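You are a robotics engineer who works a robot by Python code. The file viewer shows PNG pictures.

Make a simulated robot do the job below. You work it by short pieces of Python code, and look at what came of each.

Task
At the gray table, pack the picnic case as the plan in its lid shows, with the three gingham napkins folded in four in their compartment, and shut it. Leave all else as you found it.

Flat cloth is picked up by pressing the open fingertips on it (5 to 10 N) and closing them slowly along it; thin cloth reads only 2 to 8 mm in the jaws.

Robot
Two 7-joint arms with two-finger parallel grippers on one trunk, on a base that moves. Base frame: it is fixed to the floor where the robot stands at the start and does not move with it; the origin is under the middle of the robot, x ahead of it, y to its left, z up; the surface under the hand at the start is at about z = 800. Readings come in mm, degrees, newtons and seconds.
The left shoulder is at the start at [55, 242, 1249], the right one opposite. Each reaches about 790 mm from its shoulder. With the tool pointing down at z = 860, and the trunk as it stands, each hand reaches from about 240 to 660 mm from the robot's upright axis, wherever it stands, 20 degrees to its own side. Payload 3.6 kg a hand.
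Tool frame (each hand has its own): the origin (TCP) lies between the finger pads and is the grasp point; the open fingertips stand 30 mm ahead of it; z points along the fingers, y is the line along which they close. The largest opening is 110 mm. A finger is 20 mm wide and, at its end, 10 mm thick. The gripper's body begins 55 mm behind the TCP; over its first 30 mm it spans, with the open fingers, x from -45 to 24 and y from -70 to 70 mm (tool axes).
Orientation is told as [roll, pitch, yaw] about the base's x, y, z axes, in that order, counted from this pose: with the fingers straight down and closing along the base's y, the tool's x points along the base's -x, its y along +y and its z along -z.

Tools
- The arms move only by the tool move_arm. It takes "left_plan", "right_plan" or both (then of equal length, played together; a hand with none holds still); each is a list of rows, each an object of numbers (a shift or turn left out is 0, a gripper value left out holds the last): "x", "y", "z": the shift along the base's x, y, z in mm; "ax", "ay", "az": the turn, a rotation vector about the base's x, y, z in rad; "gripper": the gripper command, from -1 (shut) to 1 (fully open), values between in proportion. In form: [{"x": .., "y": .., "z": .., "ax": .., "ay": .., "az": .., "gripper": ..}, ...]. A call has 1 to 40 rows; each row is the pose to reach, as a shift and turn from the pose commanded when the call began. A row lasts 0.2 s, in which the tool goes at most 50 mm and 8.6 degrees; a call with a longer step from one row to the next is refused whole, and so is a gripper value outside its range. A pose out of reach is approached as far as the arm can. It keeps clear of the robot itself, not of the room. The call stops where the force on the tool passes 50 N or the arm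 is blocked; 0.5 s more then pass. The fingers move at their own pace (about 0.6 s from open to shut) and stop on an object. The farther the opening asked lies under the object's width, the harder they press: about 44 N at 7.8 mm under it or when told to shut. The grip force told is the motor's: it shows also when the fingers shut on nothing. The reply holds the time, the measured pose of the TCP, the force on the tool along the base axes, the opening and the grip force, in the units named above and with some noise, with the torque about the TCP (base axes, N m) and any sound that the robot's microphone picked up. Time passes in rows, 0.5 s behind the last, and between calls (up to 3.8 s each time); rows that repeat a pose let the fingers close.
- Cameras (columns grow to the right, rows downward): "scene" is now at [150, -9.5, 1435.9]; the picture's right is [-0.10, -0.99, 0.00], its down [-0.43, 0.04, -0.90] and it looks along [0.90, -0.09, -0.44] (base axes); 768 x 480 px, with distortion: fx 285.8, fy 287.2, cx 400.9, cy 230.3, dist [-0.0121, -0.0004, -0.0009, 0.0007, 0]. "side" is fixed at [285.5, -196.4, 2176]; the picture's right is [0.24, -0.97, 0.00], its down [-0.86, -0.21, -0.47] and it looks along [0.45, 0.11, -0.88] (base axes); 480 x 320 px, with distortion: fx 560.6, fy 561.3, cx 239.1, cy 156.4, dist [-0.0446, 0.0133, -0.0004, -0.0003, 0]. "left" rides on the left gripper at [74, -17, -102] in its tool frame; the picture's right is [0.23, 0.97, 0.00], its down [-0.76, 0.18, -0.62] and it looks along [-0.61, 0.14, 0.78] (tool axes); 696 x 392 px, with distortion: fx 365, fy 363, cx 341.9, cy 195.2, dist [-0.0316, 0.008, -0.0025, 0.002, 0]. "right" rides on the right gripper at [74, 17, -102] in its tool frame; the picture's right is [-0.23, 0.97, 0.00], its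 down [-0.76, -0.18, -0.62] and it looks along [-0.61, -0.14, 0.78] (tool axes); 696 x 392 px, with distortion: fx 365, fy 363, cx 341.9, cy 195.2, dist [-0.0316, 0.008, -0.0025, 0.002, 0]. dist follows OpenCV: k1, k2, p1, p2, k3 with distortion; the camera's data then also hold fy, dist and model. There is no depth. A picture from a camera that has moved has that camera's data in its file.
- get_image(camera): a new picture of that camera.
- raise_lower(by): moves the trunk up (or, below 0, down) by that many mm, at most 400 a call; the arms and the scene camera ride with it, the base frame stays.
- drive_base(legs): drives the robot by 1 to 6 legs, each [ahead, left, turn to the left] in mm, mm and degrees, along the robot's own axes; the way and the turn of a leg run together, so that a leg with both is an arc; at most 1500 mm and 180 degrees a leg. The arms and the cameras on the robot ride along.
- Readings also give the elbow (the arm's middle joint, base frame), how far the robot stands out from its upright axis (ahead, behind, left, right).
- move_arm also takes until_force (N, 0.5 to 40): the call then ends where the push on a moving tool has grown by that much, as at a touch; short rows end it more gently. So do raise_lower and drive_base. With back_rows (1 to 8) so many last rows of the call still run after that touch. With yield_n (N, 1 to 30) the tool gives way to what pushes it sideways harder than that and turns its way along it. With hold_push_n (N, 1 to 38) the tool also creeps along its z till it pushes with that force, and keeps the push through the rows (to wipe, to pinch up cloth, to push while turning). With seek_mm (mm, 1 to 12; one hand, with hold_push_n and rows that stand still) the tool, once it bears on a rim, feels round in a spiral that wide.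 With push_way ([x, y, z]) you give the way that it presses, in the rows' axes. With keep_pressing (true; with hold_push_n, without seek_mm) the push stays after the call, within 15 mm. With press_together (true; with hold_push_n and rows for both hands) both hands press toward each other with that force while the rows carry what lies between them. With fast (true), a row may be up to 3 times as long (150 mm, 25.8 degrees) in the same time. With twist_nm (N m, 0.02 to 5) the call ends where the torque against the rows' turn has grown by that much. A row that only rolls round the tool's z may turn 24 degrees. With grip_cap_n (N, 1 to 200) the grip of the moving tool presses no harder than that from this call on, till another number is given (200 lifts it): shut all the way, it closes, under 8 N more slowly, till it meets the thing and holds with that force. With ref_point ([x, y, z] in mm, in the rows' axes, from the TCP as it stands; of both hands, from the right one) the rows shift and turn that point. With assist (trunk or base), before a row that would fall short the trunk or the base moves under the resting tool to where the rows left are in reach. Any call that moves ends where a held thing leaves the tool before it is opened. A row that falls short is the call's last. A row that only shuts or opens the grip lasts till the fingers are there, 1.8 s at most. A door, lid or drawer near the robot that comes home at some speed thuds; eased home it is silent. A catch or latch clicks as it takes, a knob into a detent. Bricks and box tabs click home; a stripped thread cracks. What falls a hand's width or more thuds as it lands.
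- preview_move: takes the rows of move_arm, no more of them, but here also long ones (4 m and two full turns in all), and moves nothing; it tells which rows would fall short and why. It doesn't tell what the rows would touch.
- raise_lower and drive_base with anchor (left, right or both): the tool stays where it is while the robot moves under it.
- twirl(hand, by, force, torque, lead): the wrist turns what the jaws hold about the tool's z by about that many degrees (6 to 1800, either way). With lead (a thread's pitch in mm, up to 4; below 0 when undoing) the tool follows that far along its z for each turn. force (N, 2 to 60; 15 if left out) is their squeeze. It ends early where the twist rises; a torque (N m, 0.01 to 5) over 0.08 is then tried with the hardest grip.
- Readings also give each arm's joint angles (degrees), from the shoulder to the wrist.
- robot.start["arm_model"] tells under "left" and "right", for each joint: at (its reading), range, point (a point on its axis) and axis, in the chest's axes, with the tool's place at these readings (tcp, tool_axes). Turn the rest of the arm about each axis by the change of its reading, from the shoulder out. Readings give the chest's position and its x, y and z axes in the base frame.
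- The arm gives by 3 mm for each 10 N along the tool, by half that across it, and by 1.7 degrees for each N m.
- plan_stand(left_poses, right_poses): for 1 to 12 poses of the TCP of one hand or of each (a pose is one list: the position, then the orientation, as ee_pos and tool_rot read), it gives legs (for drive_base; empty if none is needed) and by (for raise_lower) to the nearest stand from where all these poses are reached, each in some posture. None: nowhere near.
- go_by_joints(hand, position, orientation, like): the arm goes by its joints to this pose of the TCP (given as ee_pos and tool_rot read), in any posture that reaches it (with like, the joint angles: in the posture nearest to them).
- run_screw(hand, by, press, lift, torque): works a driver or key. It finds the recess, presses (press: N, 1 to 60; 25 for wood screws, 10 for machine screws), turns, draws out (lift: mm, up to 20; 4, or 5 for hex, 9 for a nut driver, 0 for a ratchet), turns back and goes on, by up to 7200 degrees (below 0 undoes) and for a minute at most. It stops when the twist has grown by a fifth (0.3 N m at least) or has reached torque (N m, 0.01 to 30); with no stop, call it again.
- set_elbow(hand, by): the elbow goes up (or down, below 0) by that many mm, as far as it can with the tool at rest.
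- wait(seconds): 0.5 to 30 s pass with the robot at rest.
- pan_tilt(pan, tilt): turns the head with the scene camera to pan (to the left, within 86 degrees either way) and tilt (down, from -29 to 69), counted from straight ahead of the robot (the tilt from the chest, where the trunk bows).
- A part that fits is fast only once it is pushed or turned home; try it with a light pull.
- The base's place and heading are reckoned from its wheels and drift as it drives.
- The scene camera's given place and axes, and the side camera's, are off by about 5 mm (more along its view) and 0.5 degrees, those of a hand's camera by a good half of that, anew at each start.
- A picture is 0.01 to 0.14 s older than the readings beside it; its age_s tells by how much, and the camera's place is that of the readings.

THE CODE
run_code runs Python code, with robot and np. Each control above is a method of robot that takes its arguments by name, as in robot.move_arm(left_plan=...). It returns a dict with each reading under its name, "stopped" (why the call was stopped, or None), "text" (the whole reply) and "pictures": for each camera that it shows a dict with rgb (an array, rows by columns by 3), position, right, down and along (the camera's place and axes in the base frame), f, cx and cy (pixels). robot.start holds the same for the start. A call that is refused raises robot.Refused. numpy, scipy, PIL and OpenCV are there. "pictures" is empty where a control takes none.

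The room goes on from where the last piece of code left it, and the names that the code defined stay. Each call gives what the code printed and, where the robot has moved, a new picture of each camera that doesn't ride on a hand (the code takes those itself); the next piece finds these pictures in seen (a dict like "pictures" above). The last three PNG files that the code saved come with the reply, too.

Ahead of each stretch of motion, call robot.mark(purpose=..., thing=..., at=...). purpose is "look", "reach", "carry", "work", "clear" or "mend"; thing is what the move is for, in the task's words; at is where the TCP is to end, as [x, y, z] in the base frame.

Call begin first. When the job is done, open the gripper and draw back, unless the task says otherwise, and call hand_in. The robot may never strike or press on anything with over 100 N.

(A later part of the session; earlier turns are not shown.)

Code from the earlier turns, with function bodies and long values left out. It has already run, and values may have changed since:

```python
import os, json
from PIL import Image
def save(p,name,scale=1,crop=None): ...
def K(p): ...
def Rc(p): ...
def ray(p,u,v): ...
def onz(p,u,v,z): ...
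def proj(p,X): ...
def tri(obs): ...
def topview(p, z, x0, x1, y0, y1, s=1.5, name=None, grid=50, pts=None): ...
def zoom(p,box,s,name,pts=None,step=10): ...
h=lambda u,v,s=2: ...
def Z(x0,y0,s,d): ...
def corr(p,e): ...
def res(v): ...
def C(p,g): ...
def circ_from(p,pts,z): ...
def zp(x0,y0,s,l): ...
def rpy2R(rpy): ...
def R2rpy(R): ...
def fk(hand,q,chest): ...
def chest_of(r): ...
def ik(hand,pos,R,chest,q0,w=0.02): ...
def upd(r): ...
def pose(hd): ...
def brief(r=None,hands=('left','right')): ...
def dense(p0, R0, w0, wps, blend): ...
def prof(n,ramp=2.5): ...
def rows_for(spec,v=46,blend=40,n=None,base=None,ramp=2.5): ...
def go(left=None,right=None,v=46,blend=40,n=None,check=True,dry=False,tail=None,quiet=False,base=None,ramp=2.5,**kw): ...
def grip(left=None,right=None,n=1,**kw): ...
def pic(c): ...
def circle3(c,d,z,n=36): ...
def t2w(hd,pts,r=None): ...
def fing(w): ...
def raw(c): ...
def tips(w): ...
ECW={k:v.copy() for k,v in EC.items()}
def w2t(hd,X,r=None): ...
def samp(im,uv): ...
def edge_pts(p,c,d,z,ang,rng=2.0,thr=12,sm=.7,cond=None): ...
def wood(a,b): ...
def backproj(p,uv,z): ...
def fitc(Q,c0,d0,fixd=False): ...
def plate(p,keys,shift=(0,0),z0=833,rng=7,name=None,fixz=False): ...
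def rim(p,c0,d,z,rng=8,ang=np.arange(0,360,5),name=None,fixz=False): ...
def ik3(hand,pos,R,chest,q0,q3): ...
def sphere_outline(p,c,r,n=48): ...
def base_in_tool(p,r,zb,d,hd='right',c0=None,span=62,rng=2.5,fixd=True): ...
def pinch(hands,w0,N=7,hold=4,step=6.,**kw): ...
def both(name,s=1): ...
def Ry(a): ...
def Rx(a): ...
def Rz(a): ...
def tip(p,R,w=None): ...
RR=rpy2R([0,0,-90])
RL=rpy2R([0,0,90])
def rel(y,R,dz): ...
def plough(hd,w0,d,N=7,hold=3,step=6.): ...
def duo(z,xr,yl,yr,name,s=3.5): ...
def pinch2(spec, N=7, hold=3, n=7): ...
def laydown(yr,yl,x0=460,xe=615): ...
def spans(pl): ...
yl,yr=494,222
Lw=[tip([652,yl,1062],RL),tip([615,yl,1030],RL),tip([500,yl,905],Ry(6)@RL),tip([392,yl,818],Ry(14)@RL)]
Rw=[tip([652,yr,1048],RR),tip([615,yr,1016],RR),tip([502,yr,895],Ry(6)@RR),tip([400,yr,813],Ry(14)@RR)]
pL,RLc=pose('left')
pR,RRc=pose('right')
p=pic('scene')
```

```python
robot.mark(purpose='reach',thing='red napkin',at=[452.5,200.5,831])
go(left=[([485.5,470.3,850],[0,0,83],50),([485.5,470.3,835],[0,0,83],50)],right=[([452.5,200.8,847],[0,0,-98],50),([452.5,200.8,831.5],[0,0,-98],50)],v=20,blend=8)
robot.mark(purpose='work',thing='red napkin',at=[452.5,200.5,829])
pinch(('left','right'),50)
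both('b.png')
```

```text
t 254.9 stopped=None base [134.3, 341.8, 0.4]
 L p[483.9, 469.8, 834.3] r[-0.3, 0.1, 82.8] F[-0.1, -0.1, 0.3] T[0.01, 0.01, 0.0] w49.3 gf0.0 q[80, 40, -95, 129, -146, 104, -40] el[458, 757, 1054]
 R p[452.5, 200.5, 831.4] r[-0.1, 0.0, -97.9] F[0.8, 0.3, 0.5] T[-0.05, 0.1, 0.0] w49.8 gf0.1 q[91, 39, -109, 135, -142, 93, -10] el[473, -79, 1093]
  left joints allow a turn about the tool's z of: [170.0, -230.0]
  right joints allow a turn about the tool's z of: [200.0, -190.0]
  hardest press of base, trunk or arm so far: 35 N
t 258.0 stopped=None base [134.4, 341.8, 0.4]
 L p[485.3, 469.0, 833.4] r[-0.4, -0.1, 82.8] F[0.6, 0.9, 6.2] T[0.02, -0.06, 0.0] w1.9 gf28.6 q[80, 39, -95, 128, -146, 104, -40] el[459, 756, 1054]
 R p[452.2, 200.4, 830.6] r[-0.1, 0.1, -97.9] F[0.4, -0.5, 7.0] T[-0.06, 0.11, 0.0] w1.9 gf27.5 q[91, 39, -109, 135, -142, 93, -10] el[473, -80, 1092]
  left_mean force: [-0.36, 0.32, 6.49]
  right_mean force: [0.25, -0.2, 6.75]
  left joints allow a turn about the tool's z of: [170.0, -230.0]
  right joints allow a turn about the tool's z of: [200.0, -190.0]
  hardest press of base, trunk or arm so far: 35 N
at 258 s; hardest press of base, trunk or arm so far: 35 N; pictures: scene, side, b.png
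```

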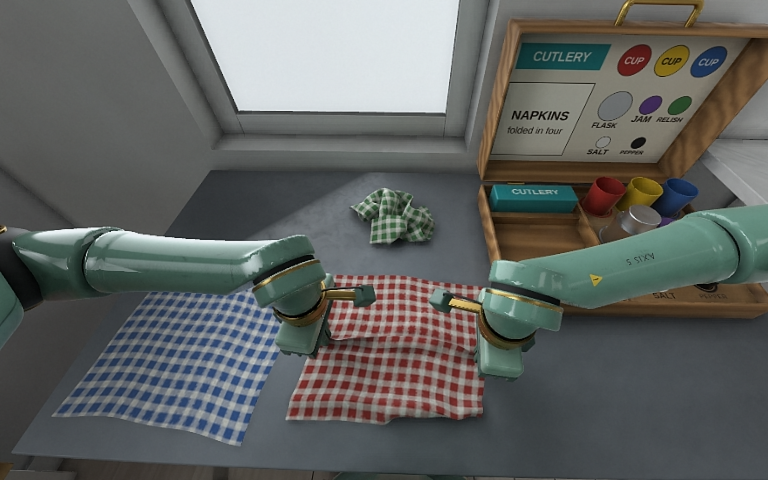

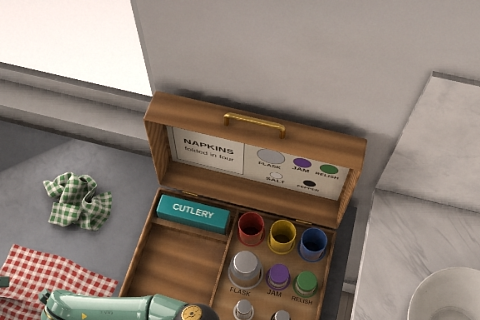

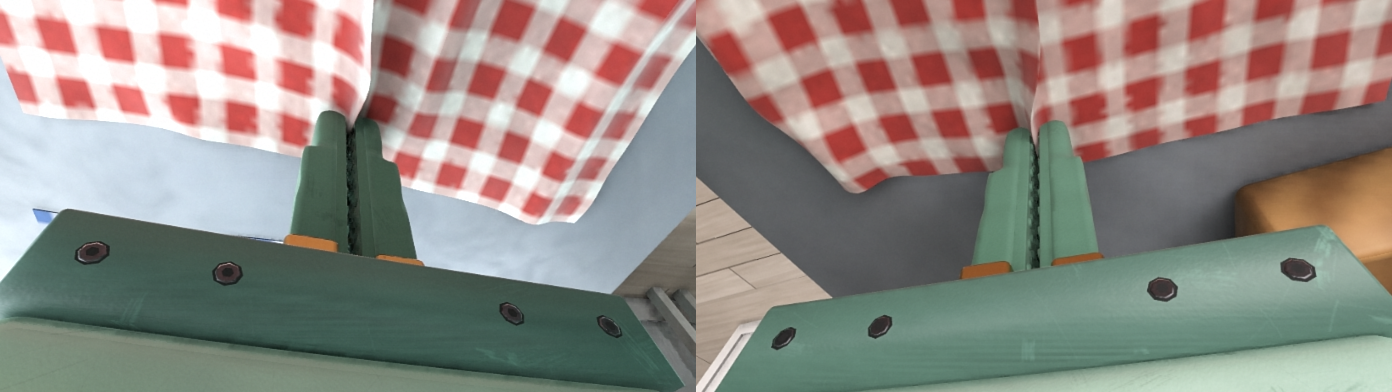

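```python
robot.mark(purpose='work',thing='red napkin',at=[455,206,992])
go(left=[([478,471,890],[0,0,85],None),([455,478,995],RL,None)],right=[([453,201,887],[0,0,-95],None),([455,206,992],RR,None)],v=30,blend=40)
p=pic('scene'); zoom(p,(240,230,560,400),4,'z1.png'); both('b.png')
```

```text
t 260.2 stopped=None base [134.3, 341.8, 0.4]
 L p[454.2, 478.7, 992.3] r[0.3, 0.1, 89.9] F[-0.1, -0.2, -0.1] T[0.01, 0.02, -0.04] w1.9 gf28.7 q[98, 41, -78, 140, -125, 121, -33] el[469, 765, 1139]
 R p[455.0, 205.5, 989.9] r[0.1, 0.2, -89.9] F[0.3, 0.4, -0.3] T[-0.04, 0.05, -0.02] w1.9 gf28.0 q[111, 41, -92, 140, -115, 105, -24] el[472, -84, 1190]
  left joints allow a turn about the tool's z of: [150.0, -230.0]
  right joints allow a turn about the tool's z of: [230.0, -150.0]
  hardest press of base, trunk or arm so far: 35 N
at 261 s; hardest press of base, trunk or arm so far: 35 N; pictures: scene, side, z1.png, b.png
```

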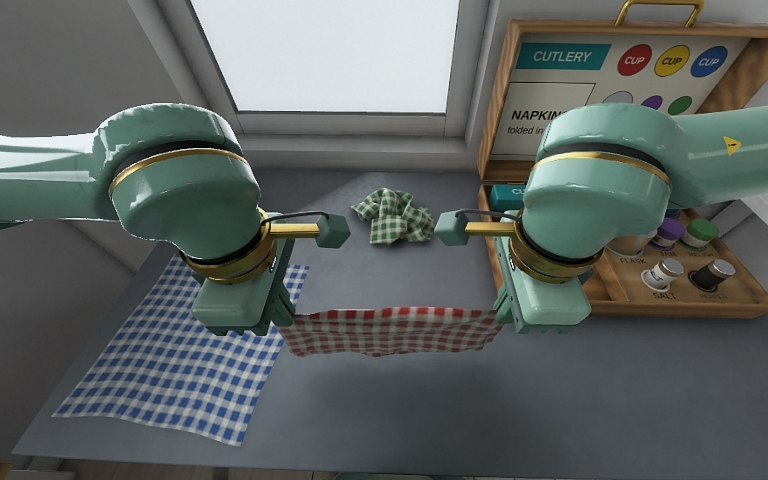

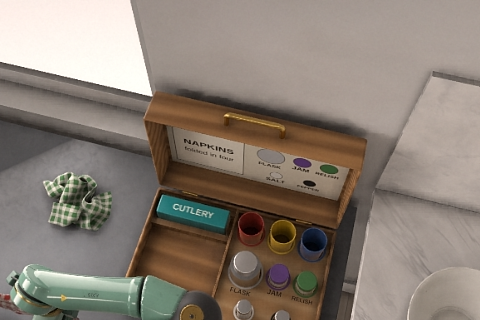

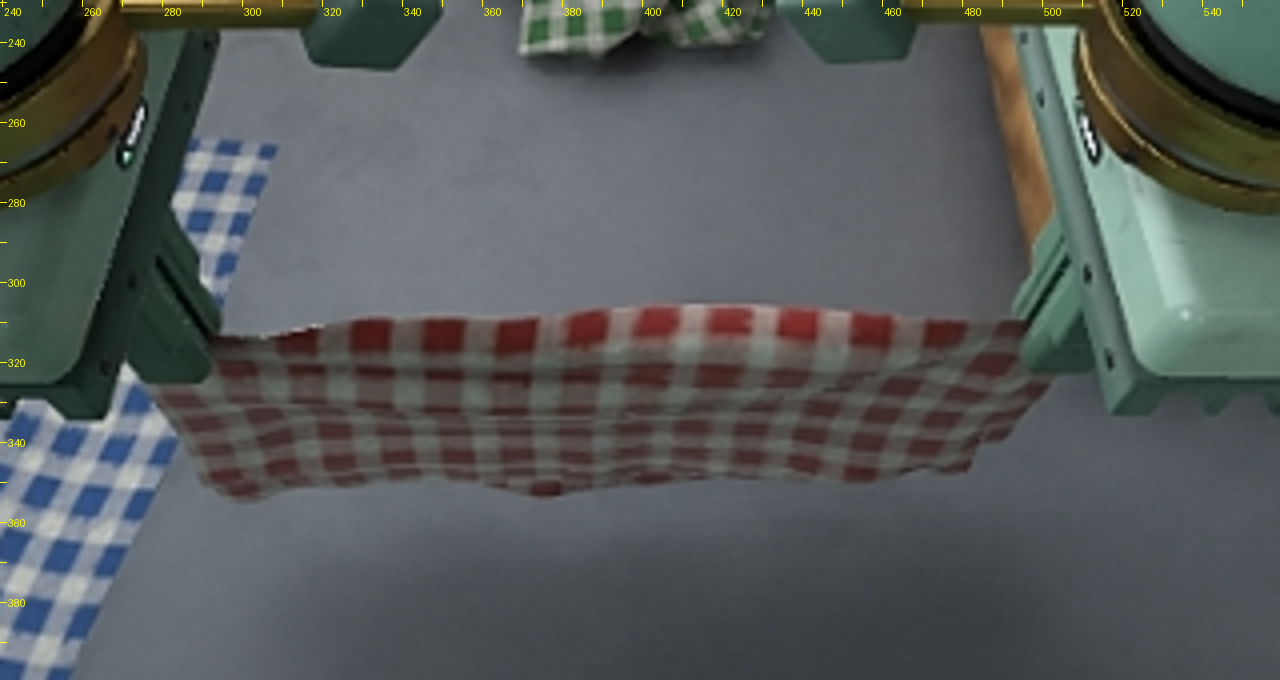

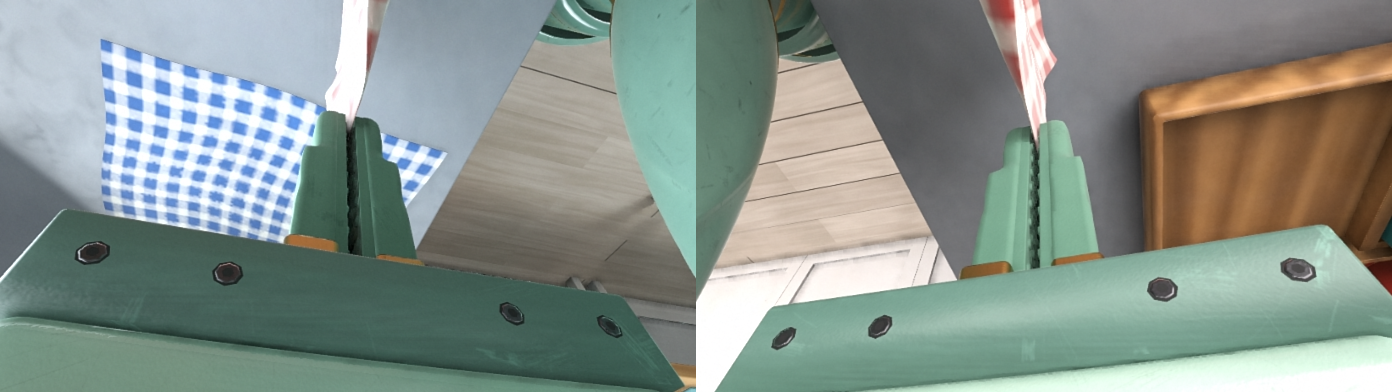

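```python
print(p['position'])
I=zoom(p,(270,295,400,365),10,'z1.png',pts=[[455,y,975-21.4*k] for y in (440,380) for k in range(8)])
I=zoom(p,(390,295,520,365),10,'z2.png',pts=[[455,y,975-21.4*k] for y in (300,240) for k in range(8)])
print(np.round(proj(p,np.array([[455,340,975-21.4*k] for k in range(8)])),1))
```

```text
[ 304.26573106  334.11261935 1301.19667945]
[[396.8 310.2]
 [397.  317.6]
 [397.2 324.3]
 [397.4 330.4]
 [397.5 336.1]
 [397.7 341.3]
 [397.8 346.2]
 [397.9 350.7]]
at 261 s; hardest press of base, trunk or arm so far: 35 N; pictures: z1.png, z2.png
```

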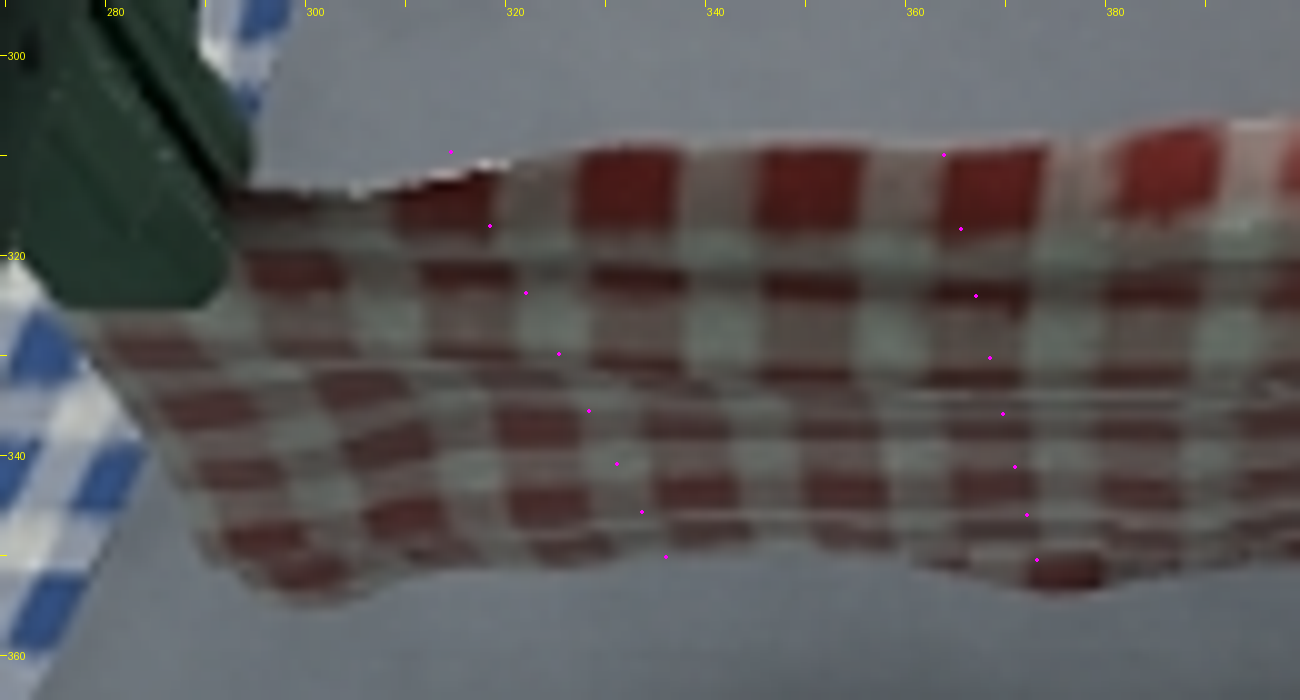

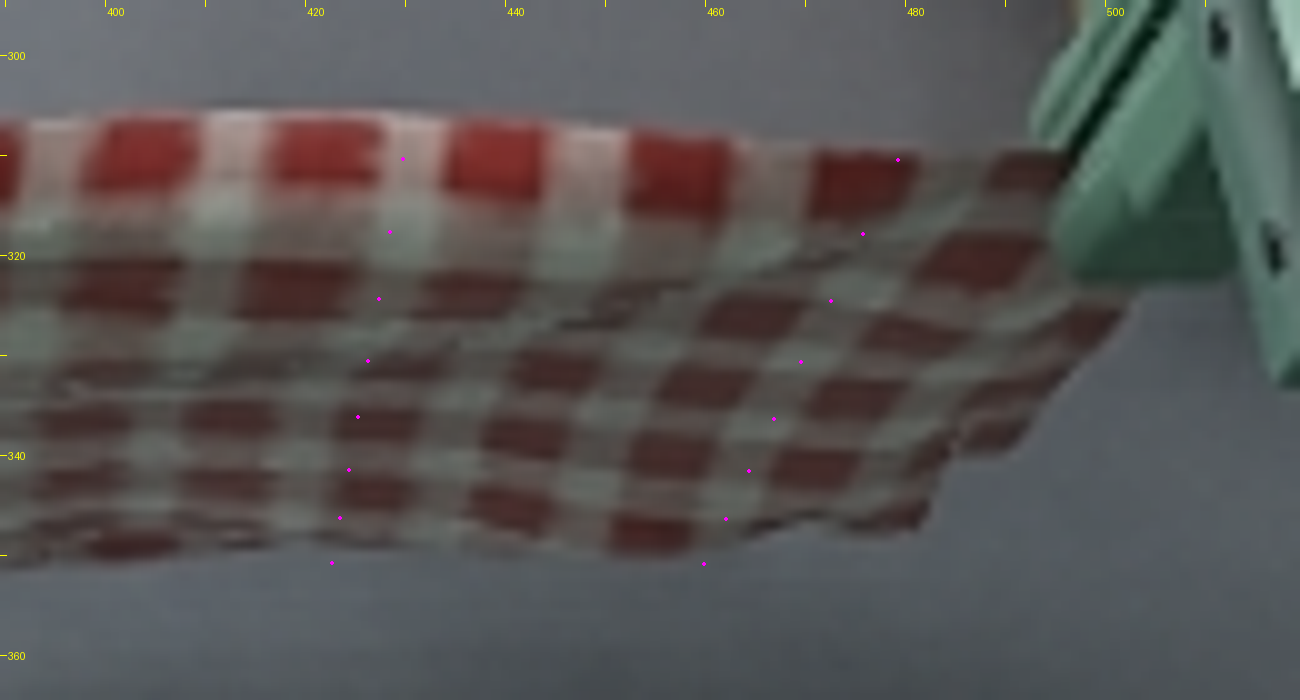

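```python
robot.mark(purpose='work',thing='red napkin',at=[628,205,841])
laydown(205,479.5,x0=455,xe=612)
brief()
p=pic('scene'); topview(p,802,420,680,150,530,2.8,'t.png',20)
```

```text
t 265.2 stopped=None base [134.3, 341.7, 0.4]
 L p[626.8, 480.3, 844.4] r[25.1, 0.1, 90.2] F[-0.4, -0.2, 0.2] T[0.04, -0.04, -0.03] w24.0 gf0.1 q[89, 24, -95, 73, -117, 115, -79] el[506, 679, 1083]
 R p[627.0, 204.7, 842.2] r[-25.1, -0.1, -90.0] F[0.1, 0.1, 0.0] T[-0.02, 0.01, 0.01] w24.0 gf0.1 q[95, 22, -106, 73, -103, 105, -75] el[517, 7, 1109]
  left joints allow a turn about the tool's z of: [90.0, -270.0]
  right joints allow a turn about the tool's z of: [270.0, -90.0]
  hardest press of base, trunk or arm so far: 35 N
at 265 s; hardest press of base, trunk or arm so far: 35 N; pictures: scene, side, t.png
```

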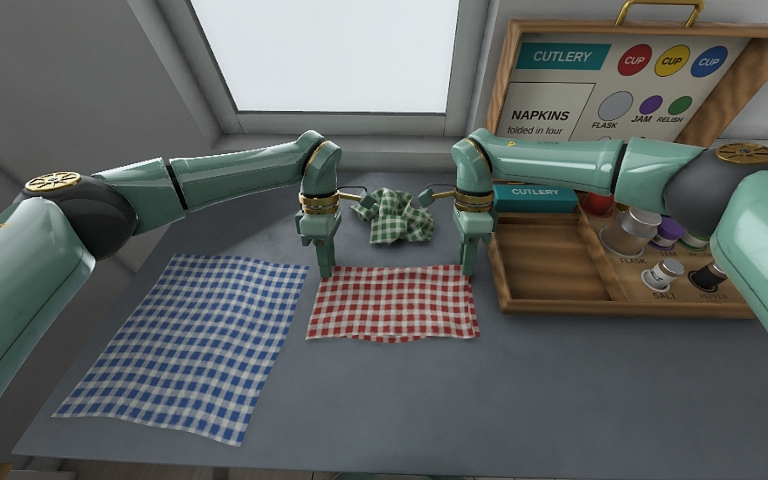

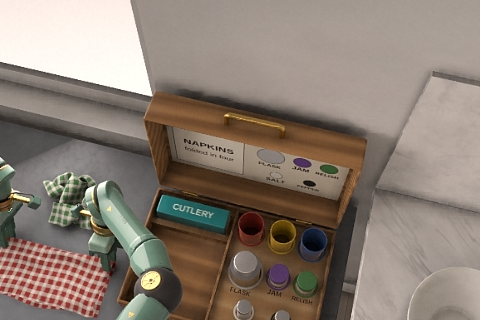

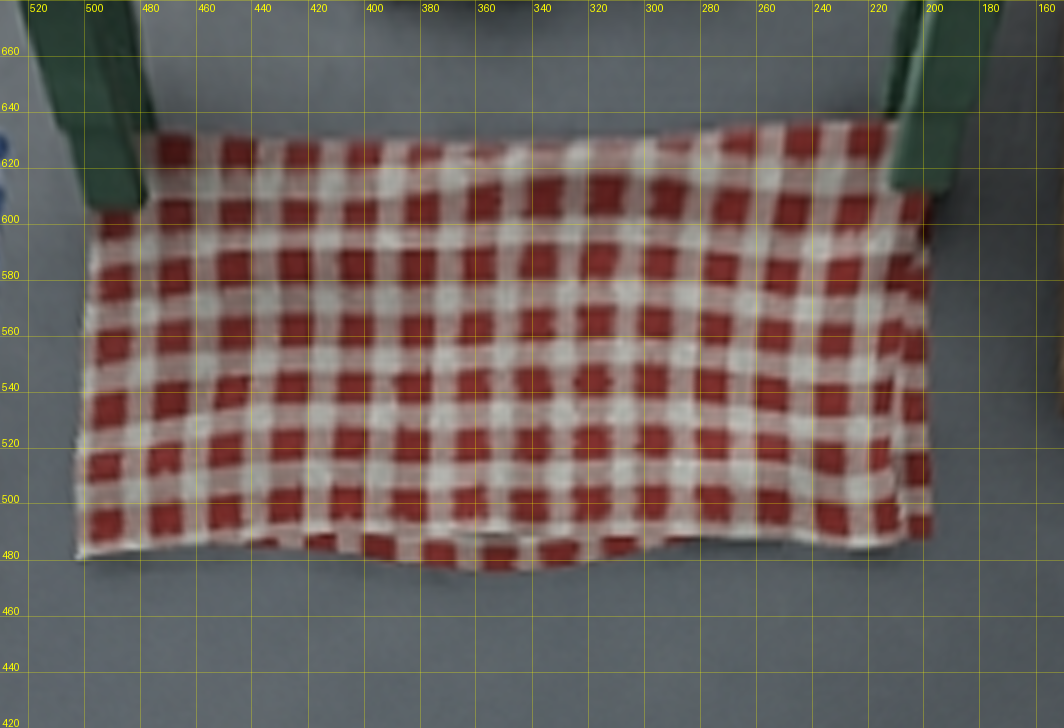

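```python
RF=rpy2R([0,0,-180]); RN=rpy2R([0,0,0])
pL,RLc=pose('left');pR,RRc=pose('right')
Lw=[(pL+[22,0,30],RLc,30),([580,450,905],[0,0,55],44),([478,349.5,880],RN,50)]
Rw=[(pR+[22,0,30],RRc,30),([640,260,900],[0,0,-130],44),([618,345,877],RF,50)]
go(left=Lw,right=Rw,v=44,blend=25,dry=True)
go(left=Lw+[([478,349.5,834],RN,50),([478,349.5,1020],RN,50)],right=Rw+[([618,345,831],RF,50),([618,345,1017],RF,50)],v=44,blend=5,dry=True)
```

```text
16 rows: every row is in reach
21 rows: every row is in reach
at 265 s; hardest press of base, trunk or arm so far: 35 N; pictures: scene, side
```

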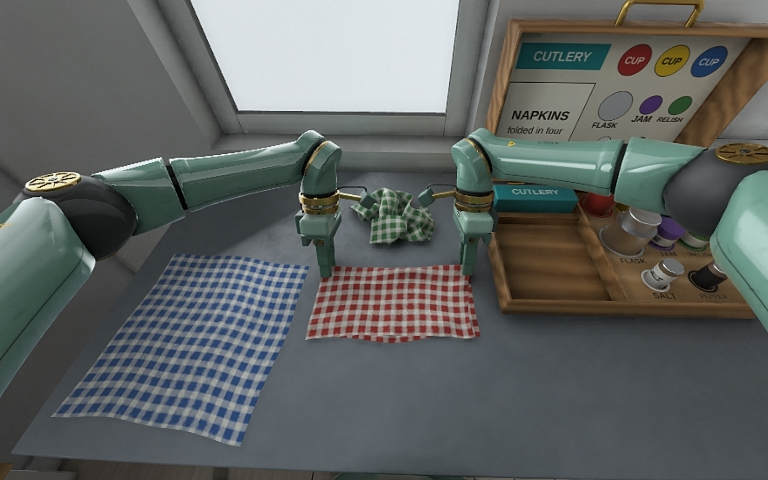

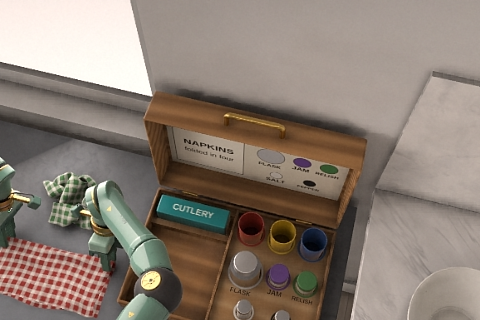

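```python
robot.mark(purpose='reach',thing='red napkin',at=[618,345,877])
go(left=Lw,right=Rw,v=44,blend=25)
p=pic('scene'); 
def marks(hd,c,w,z):
    R=pose(hd)[1]; c=np.array([c[0],c[1],z]); return [c+R[:,1]*a+R[:,0]*b for a in (-w/2-10,-w/2,w/2,w/2+10) for b in (-10,10)]
topview(pic('left'),804,440,540,260,440,5,'t1.png',20,pts=marks('left',(478,349.5),50,804))
topview(pic('right'),803,560,660,255,435,5,'t2.png',20,pts=marks('right',(618,345),50,803))
Image.fromarray(np.vstack([np.array(Image.open('t2.png')),np.array(Image.open('t1.png'))])).save('d.png'); os.remove('t1.png'); os.remove('t2.png')
```

```text
t 268.8 stopped=None base [134.3, 341.8, 0.4]
 L p[477.7, 348.9, 880.5] r[0.0, -0.2, -0.1] F[-0.2, -0.4, 0.1] T[0.05, 0.0, -0.01] w50.4 gf0.0 q[95, 14, -100, 119, -131, 99, -105] el[523, 631, 1115]
 R p[617.7, 345.3, 877.0] r[0.3, 0.2, 179.8] F[0.4, 0.3, 0.0] T[-0.04, 0.05, -0.01] w49.9 gf0.0 q[92, 10, -94, 87, -130, 102, 46] el[527, 73, 1100]
  left joints allow a turn about the tool's z of: [80.0, -300.0]
  right joints allow a turn about the tool's z of: [140.0, -220.0]
  hardest press of base, trunk or arm so far: 35 N
at 269 s; hardest press of base, trunk or arm so far: 35 N; pictures: scene, side, d.png
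```

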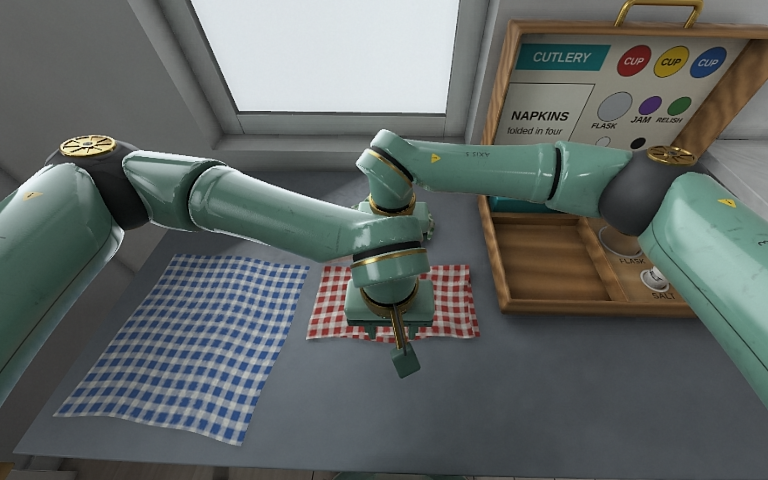

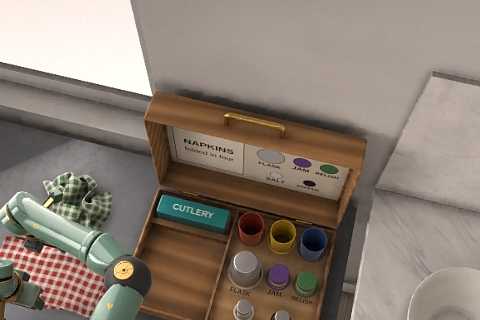

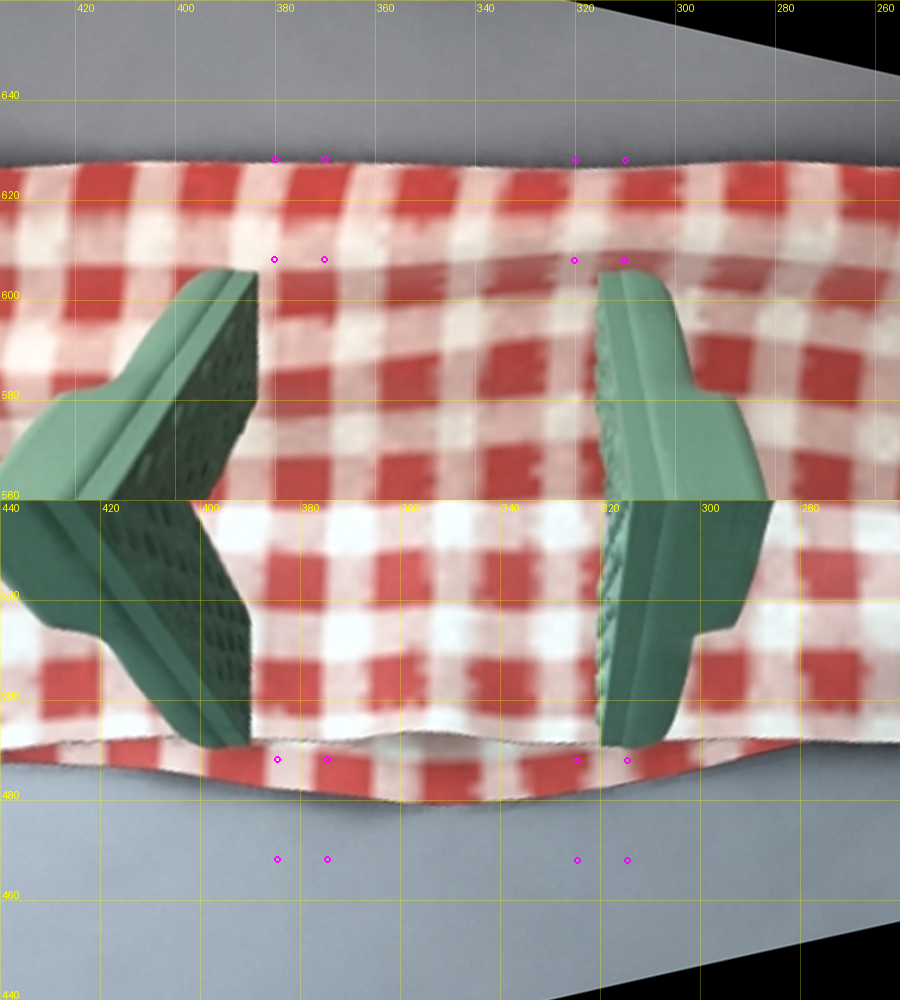

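```python
robot.mark(purpose='reach',thing='red napkin',at=[616,346.5,832])
go(left=[([481,352,850],RN,50),([481,352,835],RN,50)],right=[([616,346.5,848],RF,50),([616,346.5,833],RF,50)],v=20,blend=8)
robot.mark(purpose='work',thing='red napkin',at=[616,346.5,831])
pinch(('left','right'),50)
both('b.png')
```

```text
t 270.4 stopped=None base [134.3, 341.8, 0.4]
 L p[481.3, 352.7, 835.0] r[-0.4, -0.1, 0.1] F[0.2, -0.2, 0.0] T[0.03, 0.05, 0.0] w49.4 gf0.0 q[91, 15, -105, 116, -135, 94, -105] el[519, 634, 1089]
 R p[615.9, 346.5, 832.8] r[-0.2, -0.4, 179.9] F[0.5, 0.0, -0.2] T[-0.01, 0.07, 0.0] w49.9 gf0.1 q[87, 9, -95, 84, -132, 97, 47] el[522, 77, 1073]
  left joints allow a turn about the tool's z of: [80.0, -300.0]
  right joints allow a turn about the tool's z of: [140.0, -230.0]
  hardest press of base, trunk or arm so far: 35 N
t 279.8 stopped=None base [134.3, 341.7, 0.4]
 L p[481.3, 352.1, 833.7] r[-0.2, -0.4, 0.2] F[1.4, 1.3, 8.8] T[0.06, -0.07, 0.0] w1.8 gf37.8 q[91, 14, -105, 116, -135, 94, -104] el[519, 632, 1089]
 R p[615.0, 347.3, 830.2] r[0.0, -0.3, -179.9] F[-0.3, 0.6, 6.7] T[-0.04, 0.11, 0.0] w1.9 gf8.0 q[87, 9, -96, 83, -132, 97, 47] el[522, 78, 1072]
  left_mean force: [0.82, 0.53, 6.84]
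  right_mean force: [-0.71, -0.48, 6.79]
  left joints allow a turn about the tool's z of: [80.0, -300.0]
  right joints allow a turn about the tool's z of: [140.0, -230.0]
  hardest press of base, trunk or arm so far: 35 N
at 280 s; hardest press of base, trunk or arm so far: 35 N; pictures: scene, side, b.png
```

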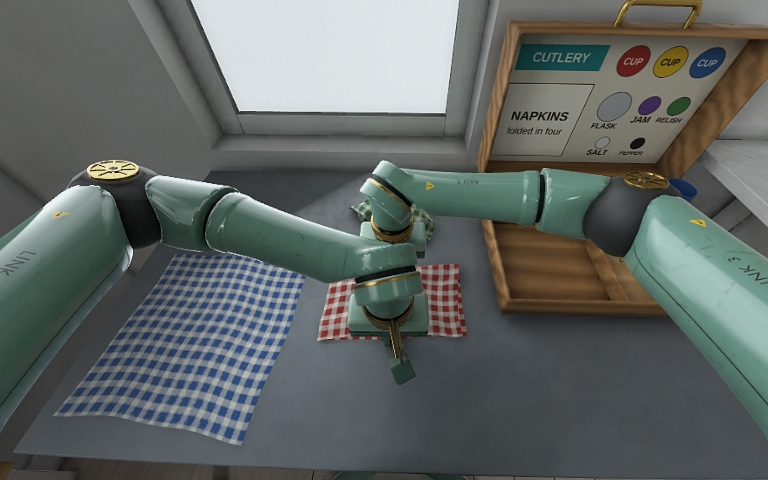

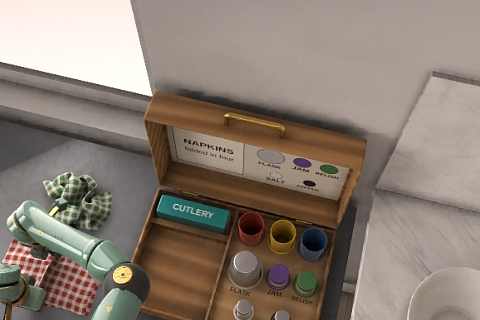

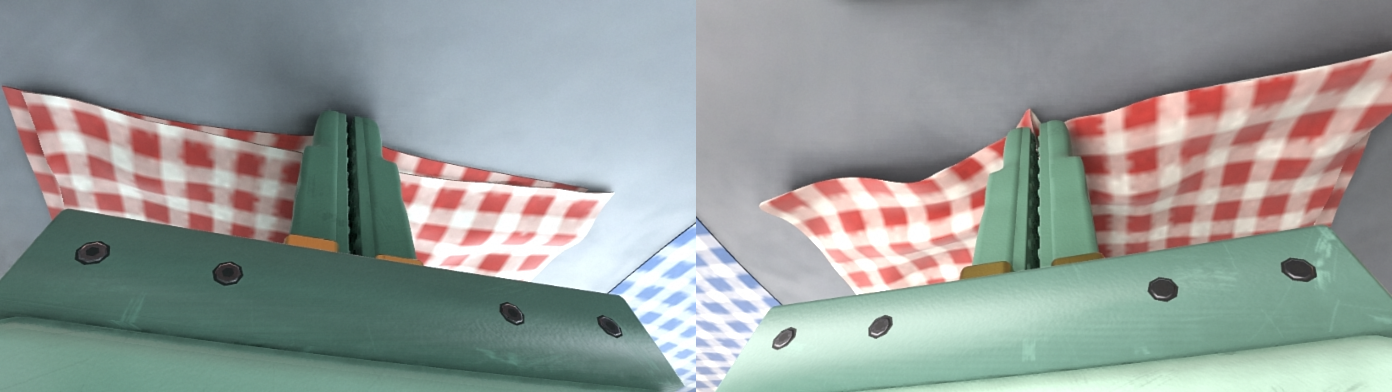

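```python
robot.mark(purpose='work',thing='red napkin',at=[640,335,1010])
go(left=[([481.3,351,900],RN,None),([505,339.5,1013],RN,None)],right=[([615.5,346.5,897],RF,None),([640,335,1010],RF,None)],v=28,blend=40)
p=pic('scene'); both('b.png'); ps=corr(raw('side'),ECW['side']); zoom(ps,(0,170,150,320),6,'sd.png')
```

```text
t 282.0 stopped=None base [134.3, 341.8, 0.4]
 L p[505.4, 339.7, 1010.0] r[0.0, 0.2, -0.2] F[1.9, 0.2, -0.1] T[-0.04, -0.03, -0.03] w1.8 gf37.8 q[111, 14, -90, 113, -114, 108, -116] el[521, 629, 1201]
 R p[640.7, 334.4, 1006.5] r[-0.1, -0.1, -179.9] F[-1.3, 0.2, -0.4] T[-0.03, 0.13, -0.02] w1.9 gf8.7 q[108, 11, -90, 84, -120, 112, 36] el[529, 67, 1184]
  left joints allow a turn about the tool's z of: [60.0, -320.0]
  right joints allow a turn about the tool's z of: [160.0, -210.0]
  hardest press of base, trunk or arm so far: 35 N
at 283 s; hardest press of base, trunk or arm so far: 35 N; pictures: scene, side, b.png, sd.png
```

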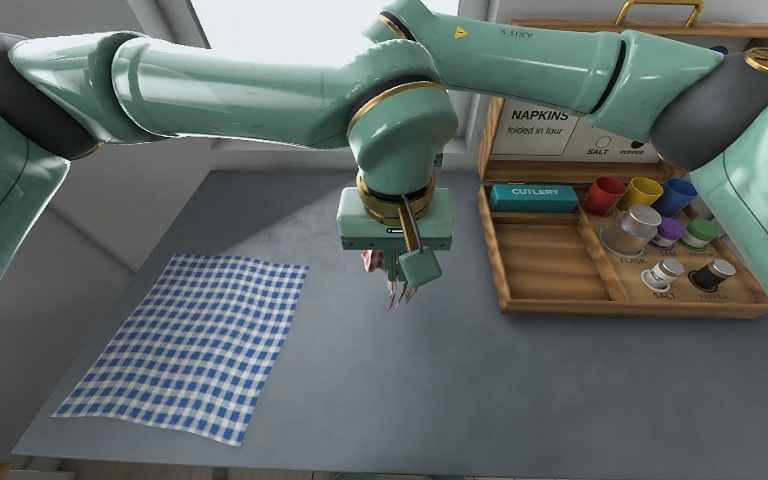

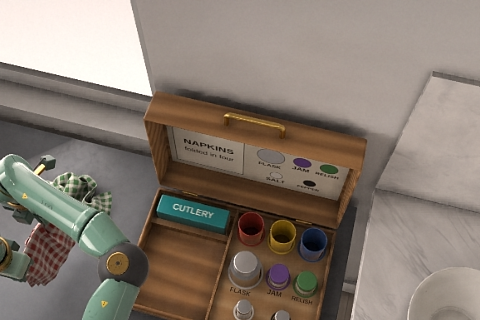

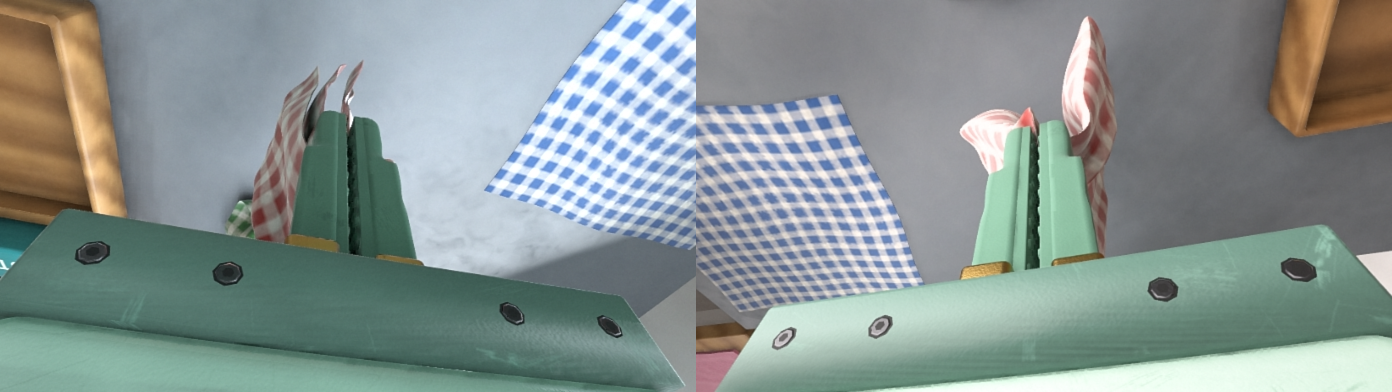

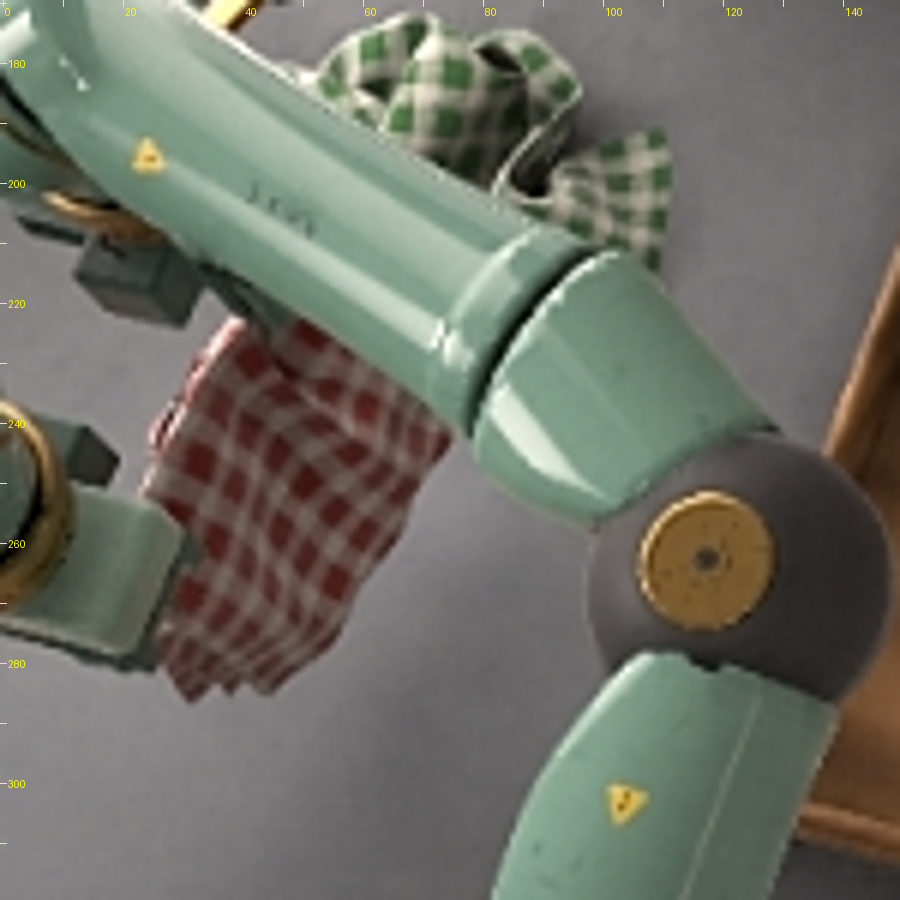

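```python
zoom(p,(340,230,450,320),9,'z1.png'); zoom(pic('right'),(230,0,450,270),4,'z2.png'); zoom(pic('left'),(230,40,420,260),4,'z3.png')
```

```text
at 283 s; hardest press of base, trunk or arm so far: 35 N; pictures: z1.png, z2.png, z3.png
```

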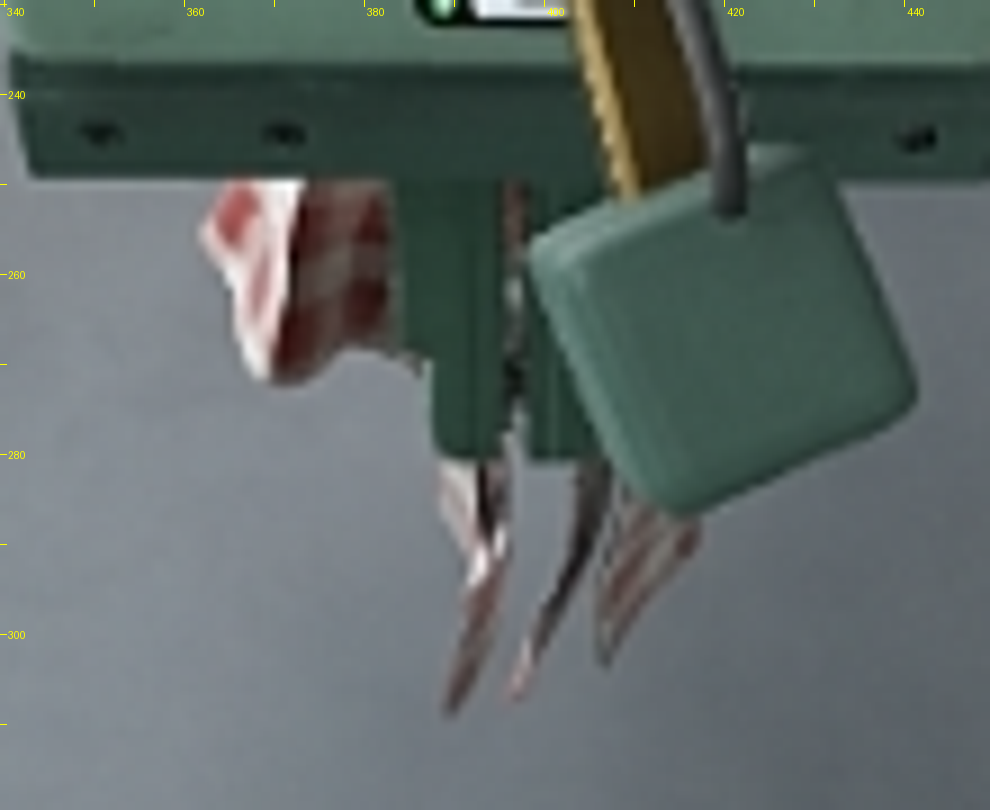

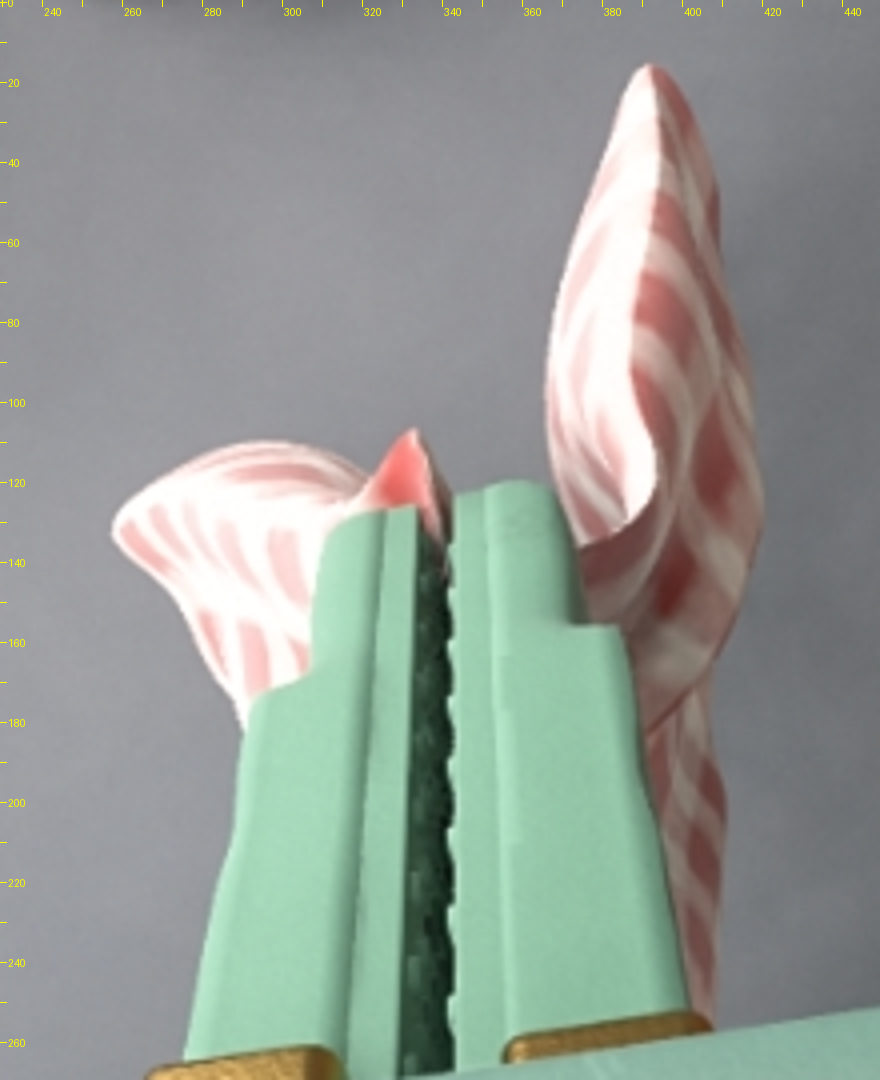

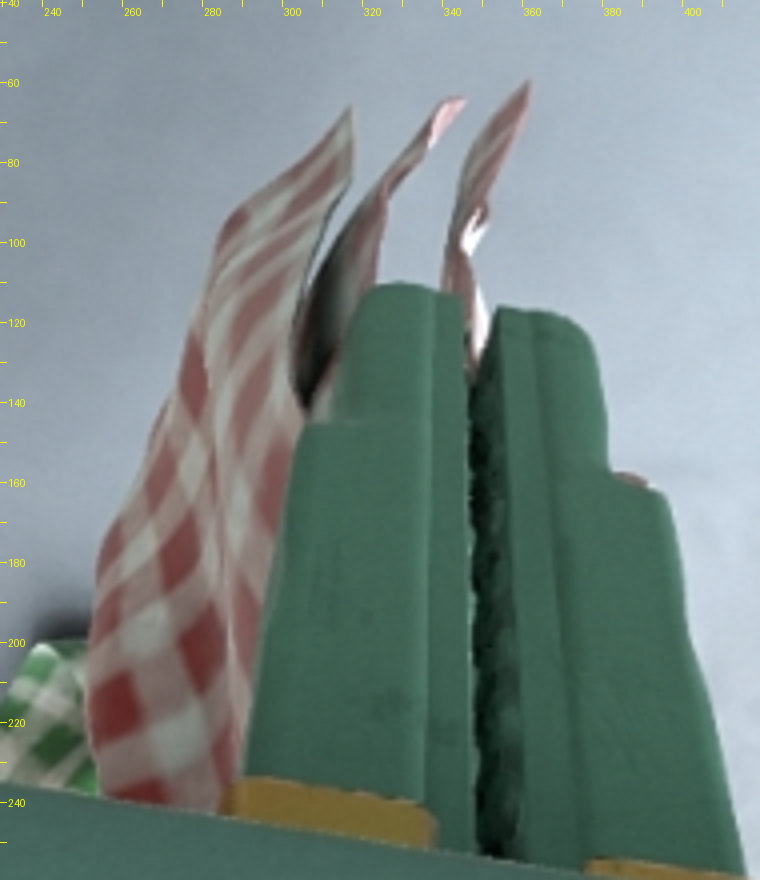

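```python
pr=pic('right'); print(tri([(p,362,255),(pr,258,132)]))
robot.mark(purpose='carry',thing='red napkin',at=[640,152,1007])
r=upd(robot.drive_base(legs=[[0,-182,0]])); brief(r)
p=pic('scene'); both('b.png'); ps=corr(raw('side'),ECW['side']); zoom(ps,(40,170,240,320),5,'sd.png')
```

```text
(array([605.9, 404.6, 876.3]), [2.0, 2.0])
t 285.2 stopped=None base [135.0, 152.3, 0.1]
 L p[506.8, 159.1, 1009.8] r[0.0, 0.2, -0.4] F[1.4, -0.2, 0.0] T[0.02, -0.1, -0.03] w1.8 gf37.2 q[111, 14, -90, 113, -114, 108, -116] el[523, 449, 1201]
 R p[641.8, 152.8, 1006.8] r[-0.1, -0.1, 179.8] F[-1.3, 0.0, -0.2] T[-0.01, 0.13, 0.0] w1.9 gf8.4 q[108, 11, -90, 84, -120, 112, 36] el[529, -113, 1184]
  hardest press of base, trunk or arm so far: 35 N
at 287 s; hardest press of base, trunk or arm so far: 35 N; pictures: scene, side, b.png, sd.png
```

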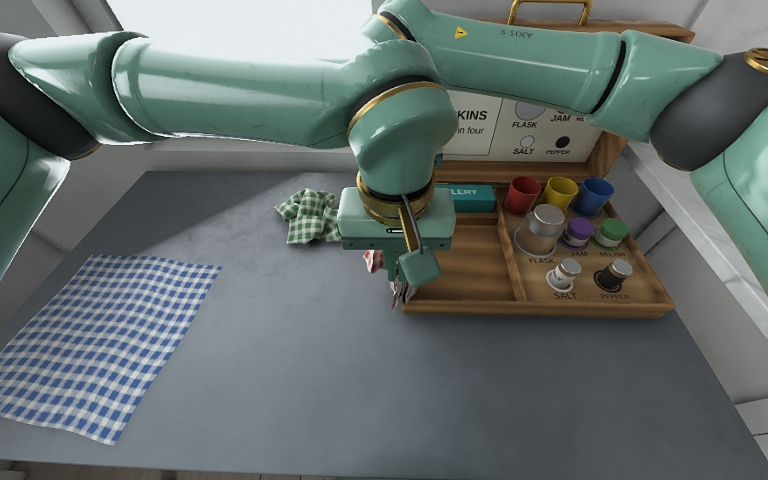

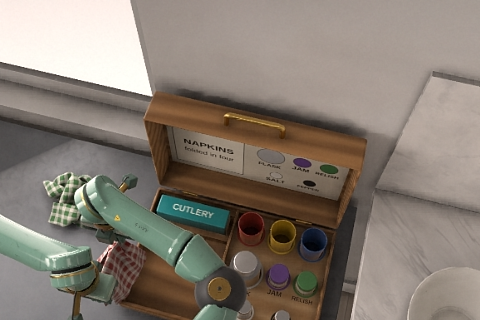

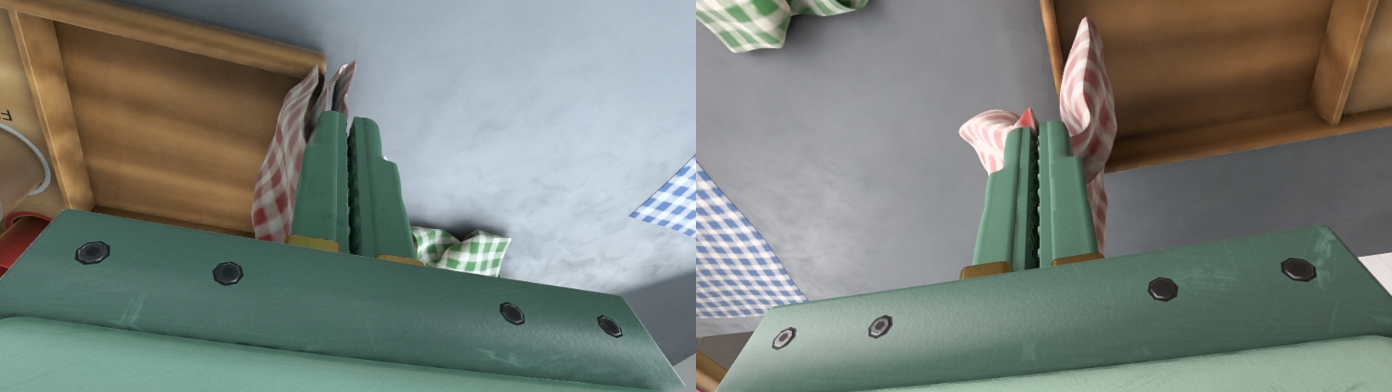

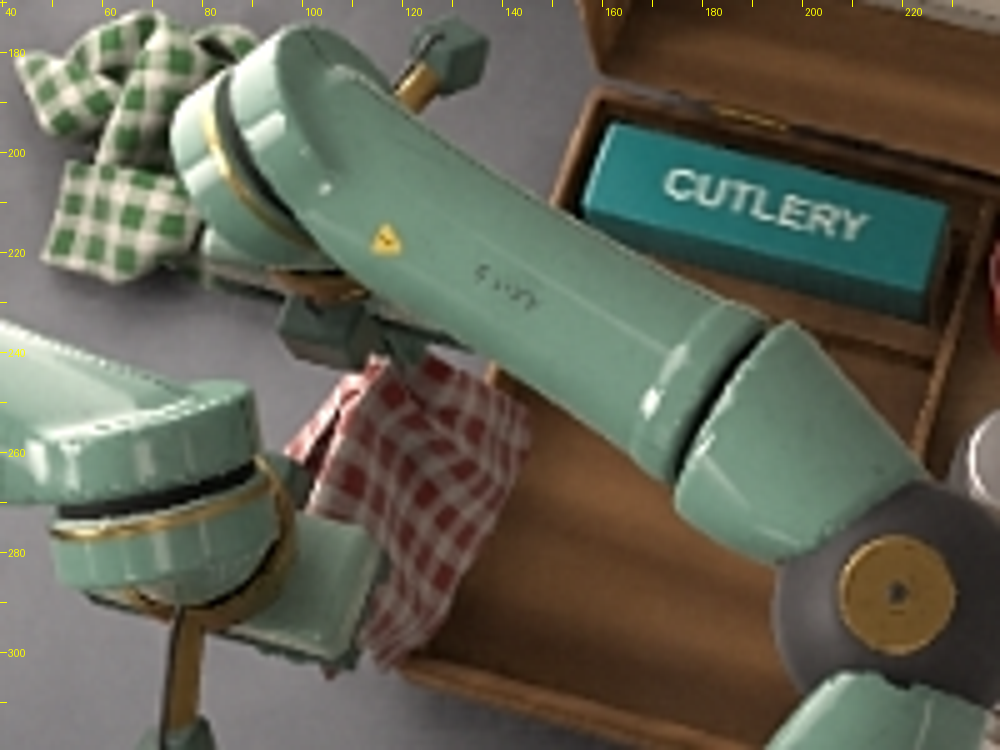

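```python
topview(p,844,480,860,-220,220,2.2,'t.png',20)
topview(pic('left'),847,480,760,-160,200,2.4,'t1.png',20)
topview(pic('right'),844,480,760,-160,200,2.4,'t2.png',20)
pL,_=pose('left');pR,_=pose('right'); dxy=pL-pR; print(dxy)
```

```text
[-135.     6.3    3. ]
at 287 s; hardest press of base, trunk or arm so far: 35 N; pictures: t.png, t1.png, t2.png
```

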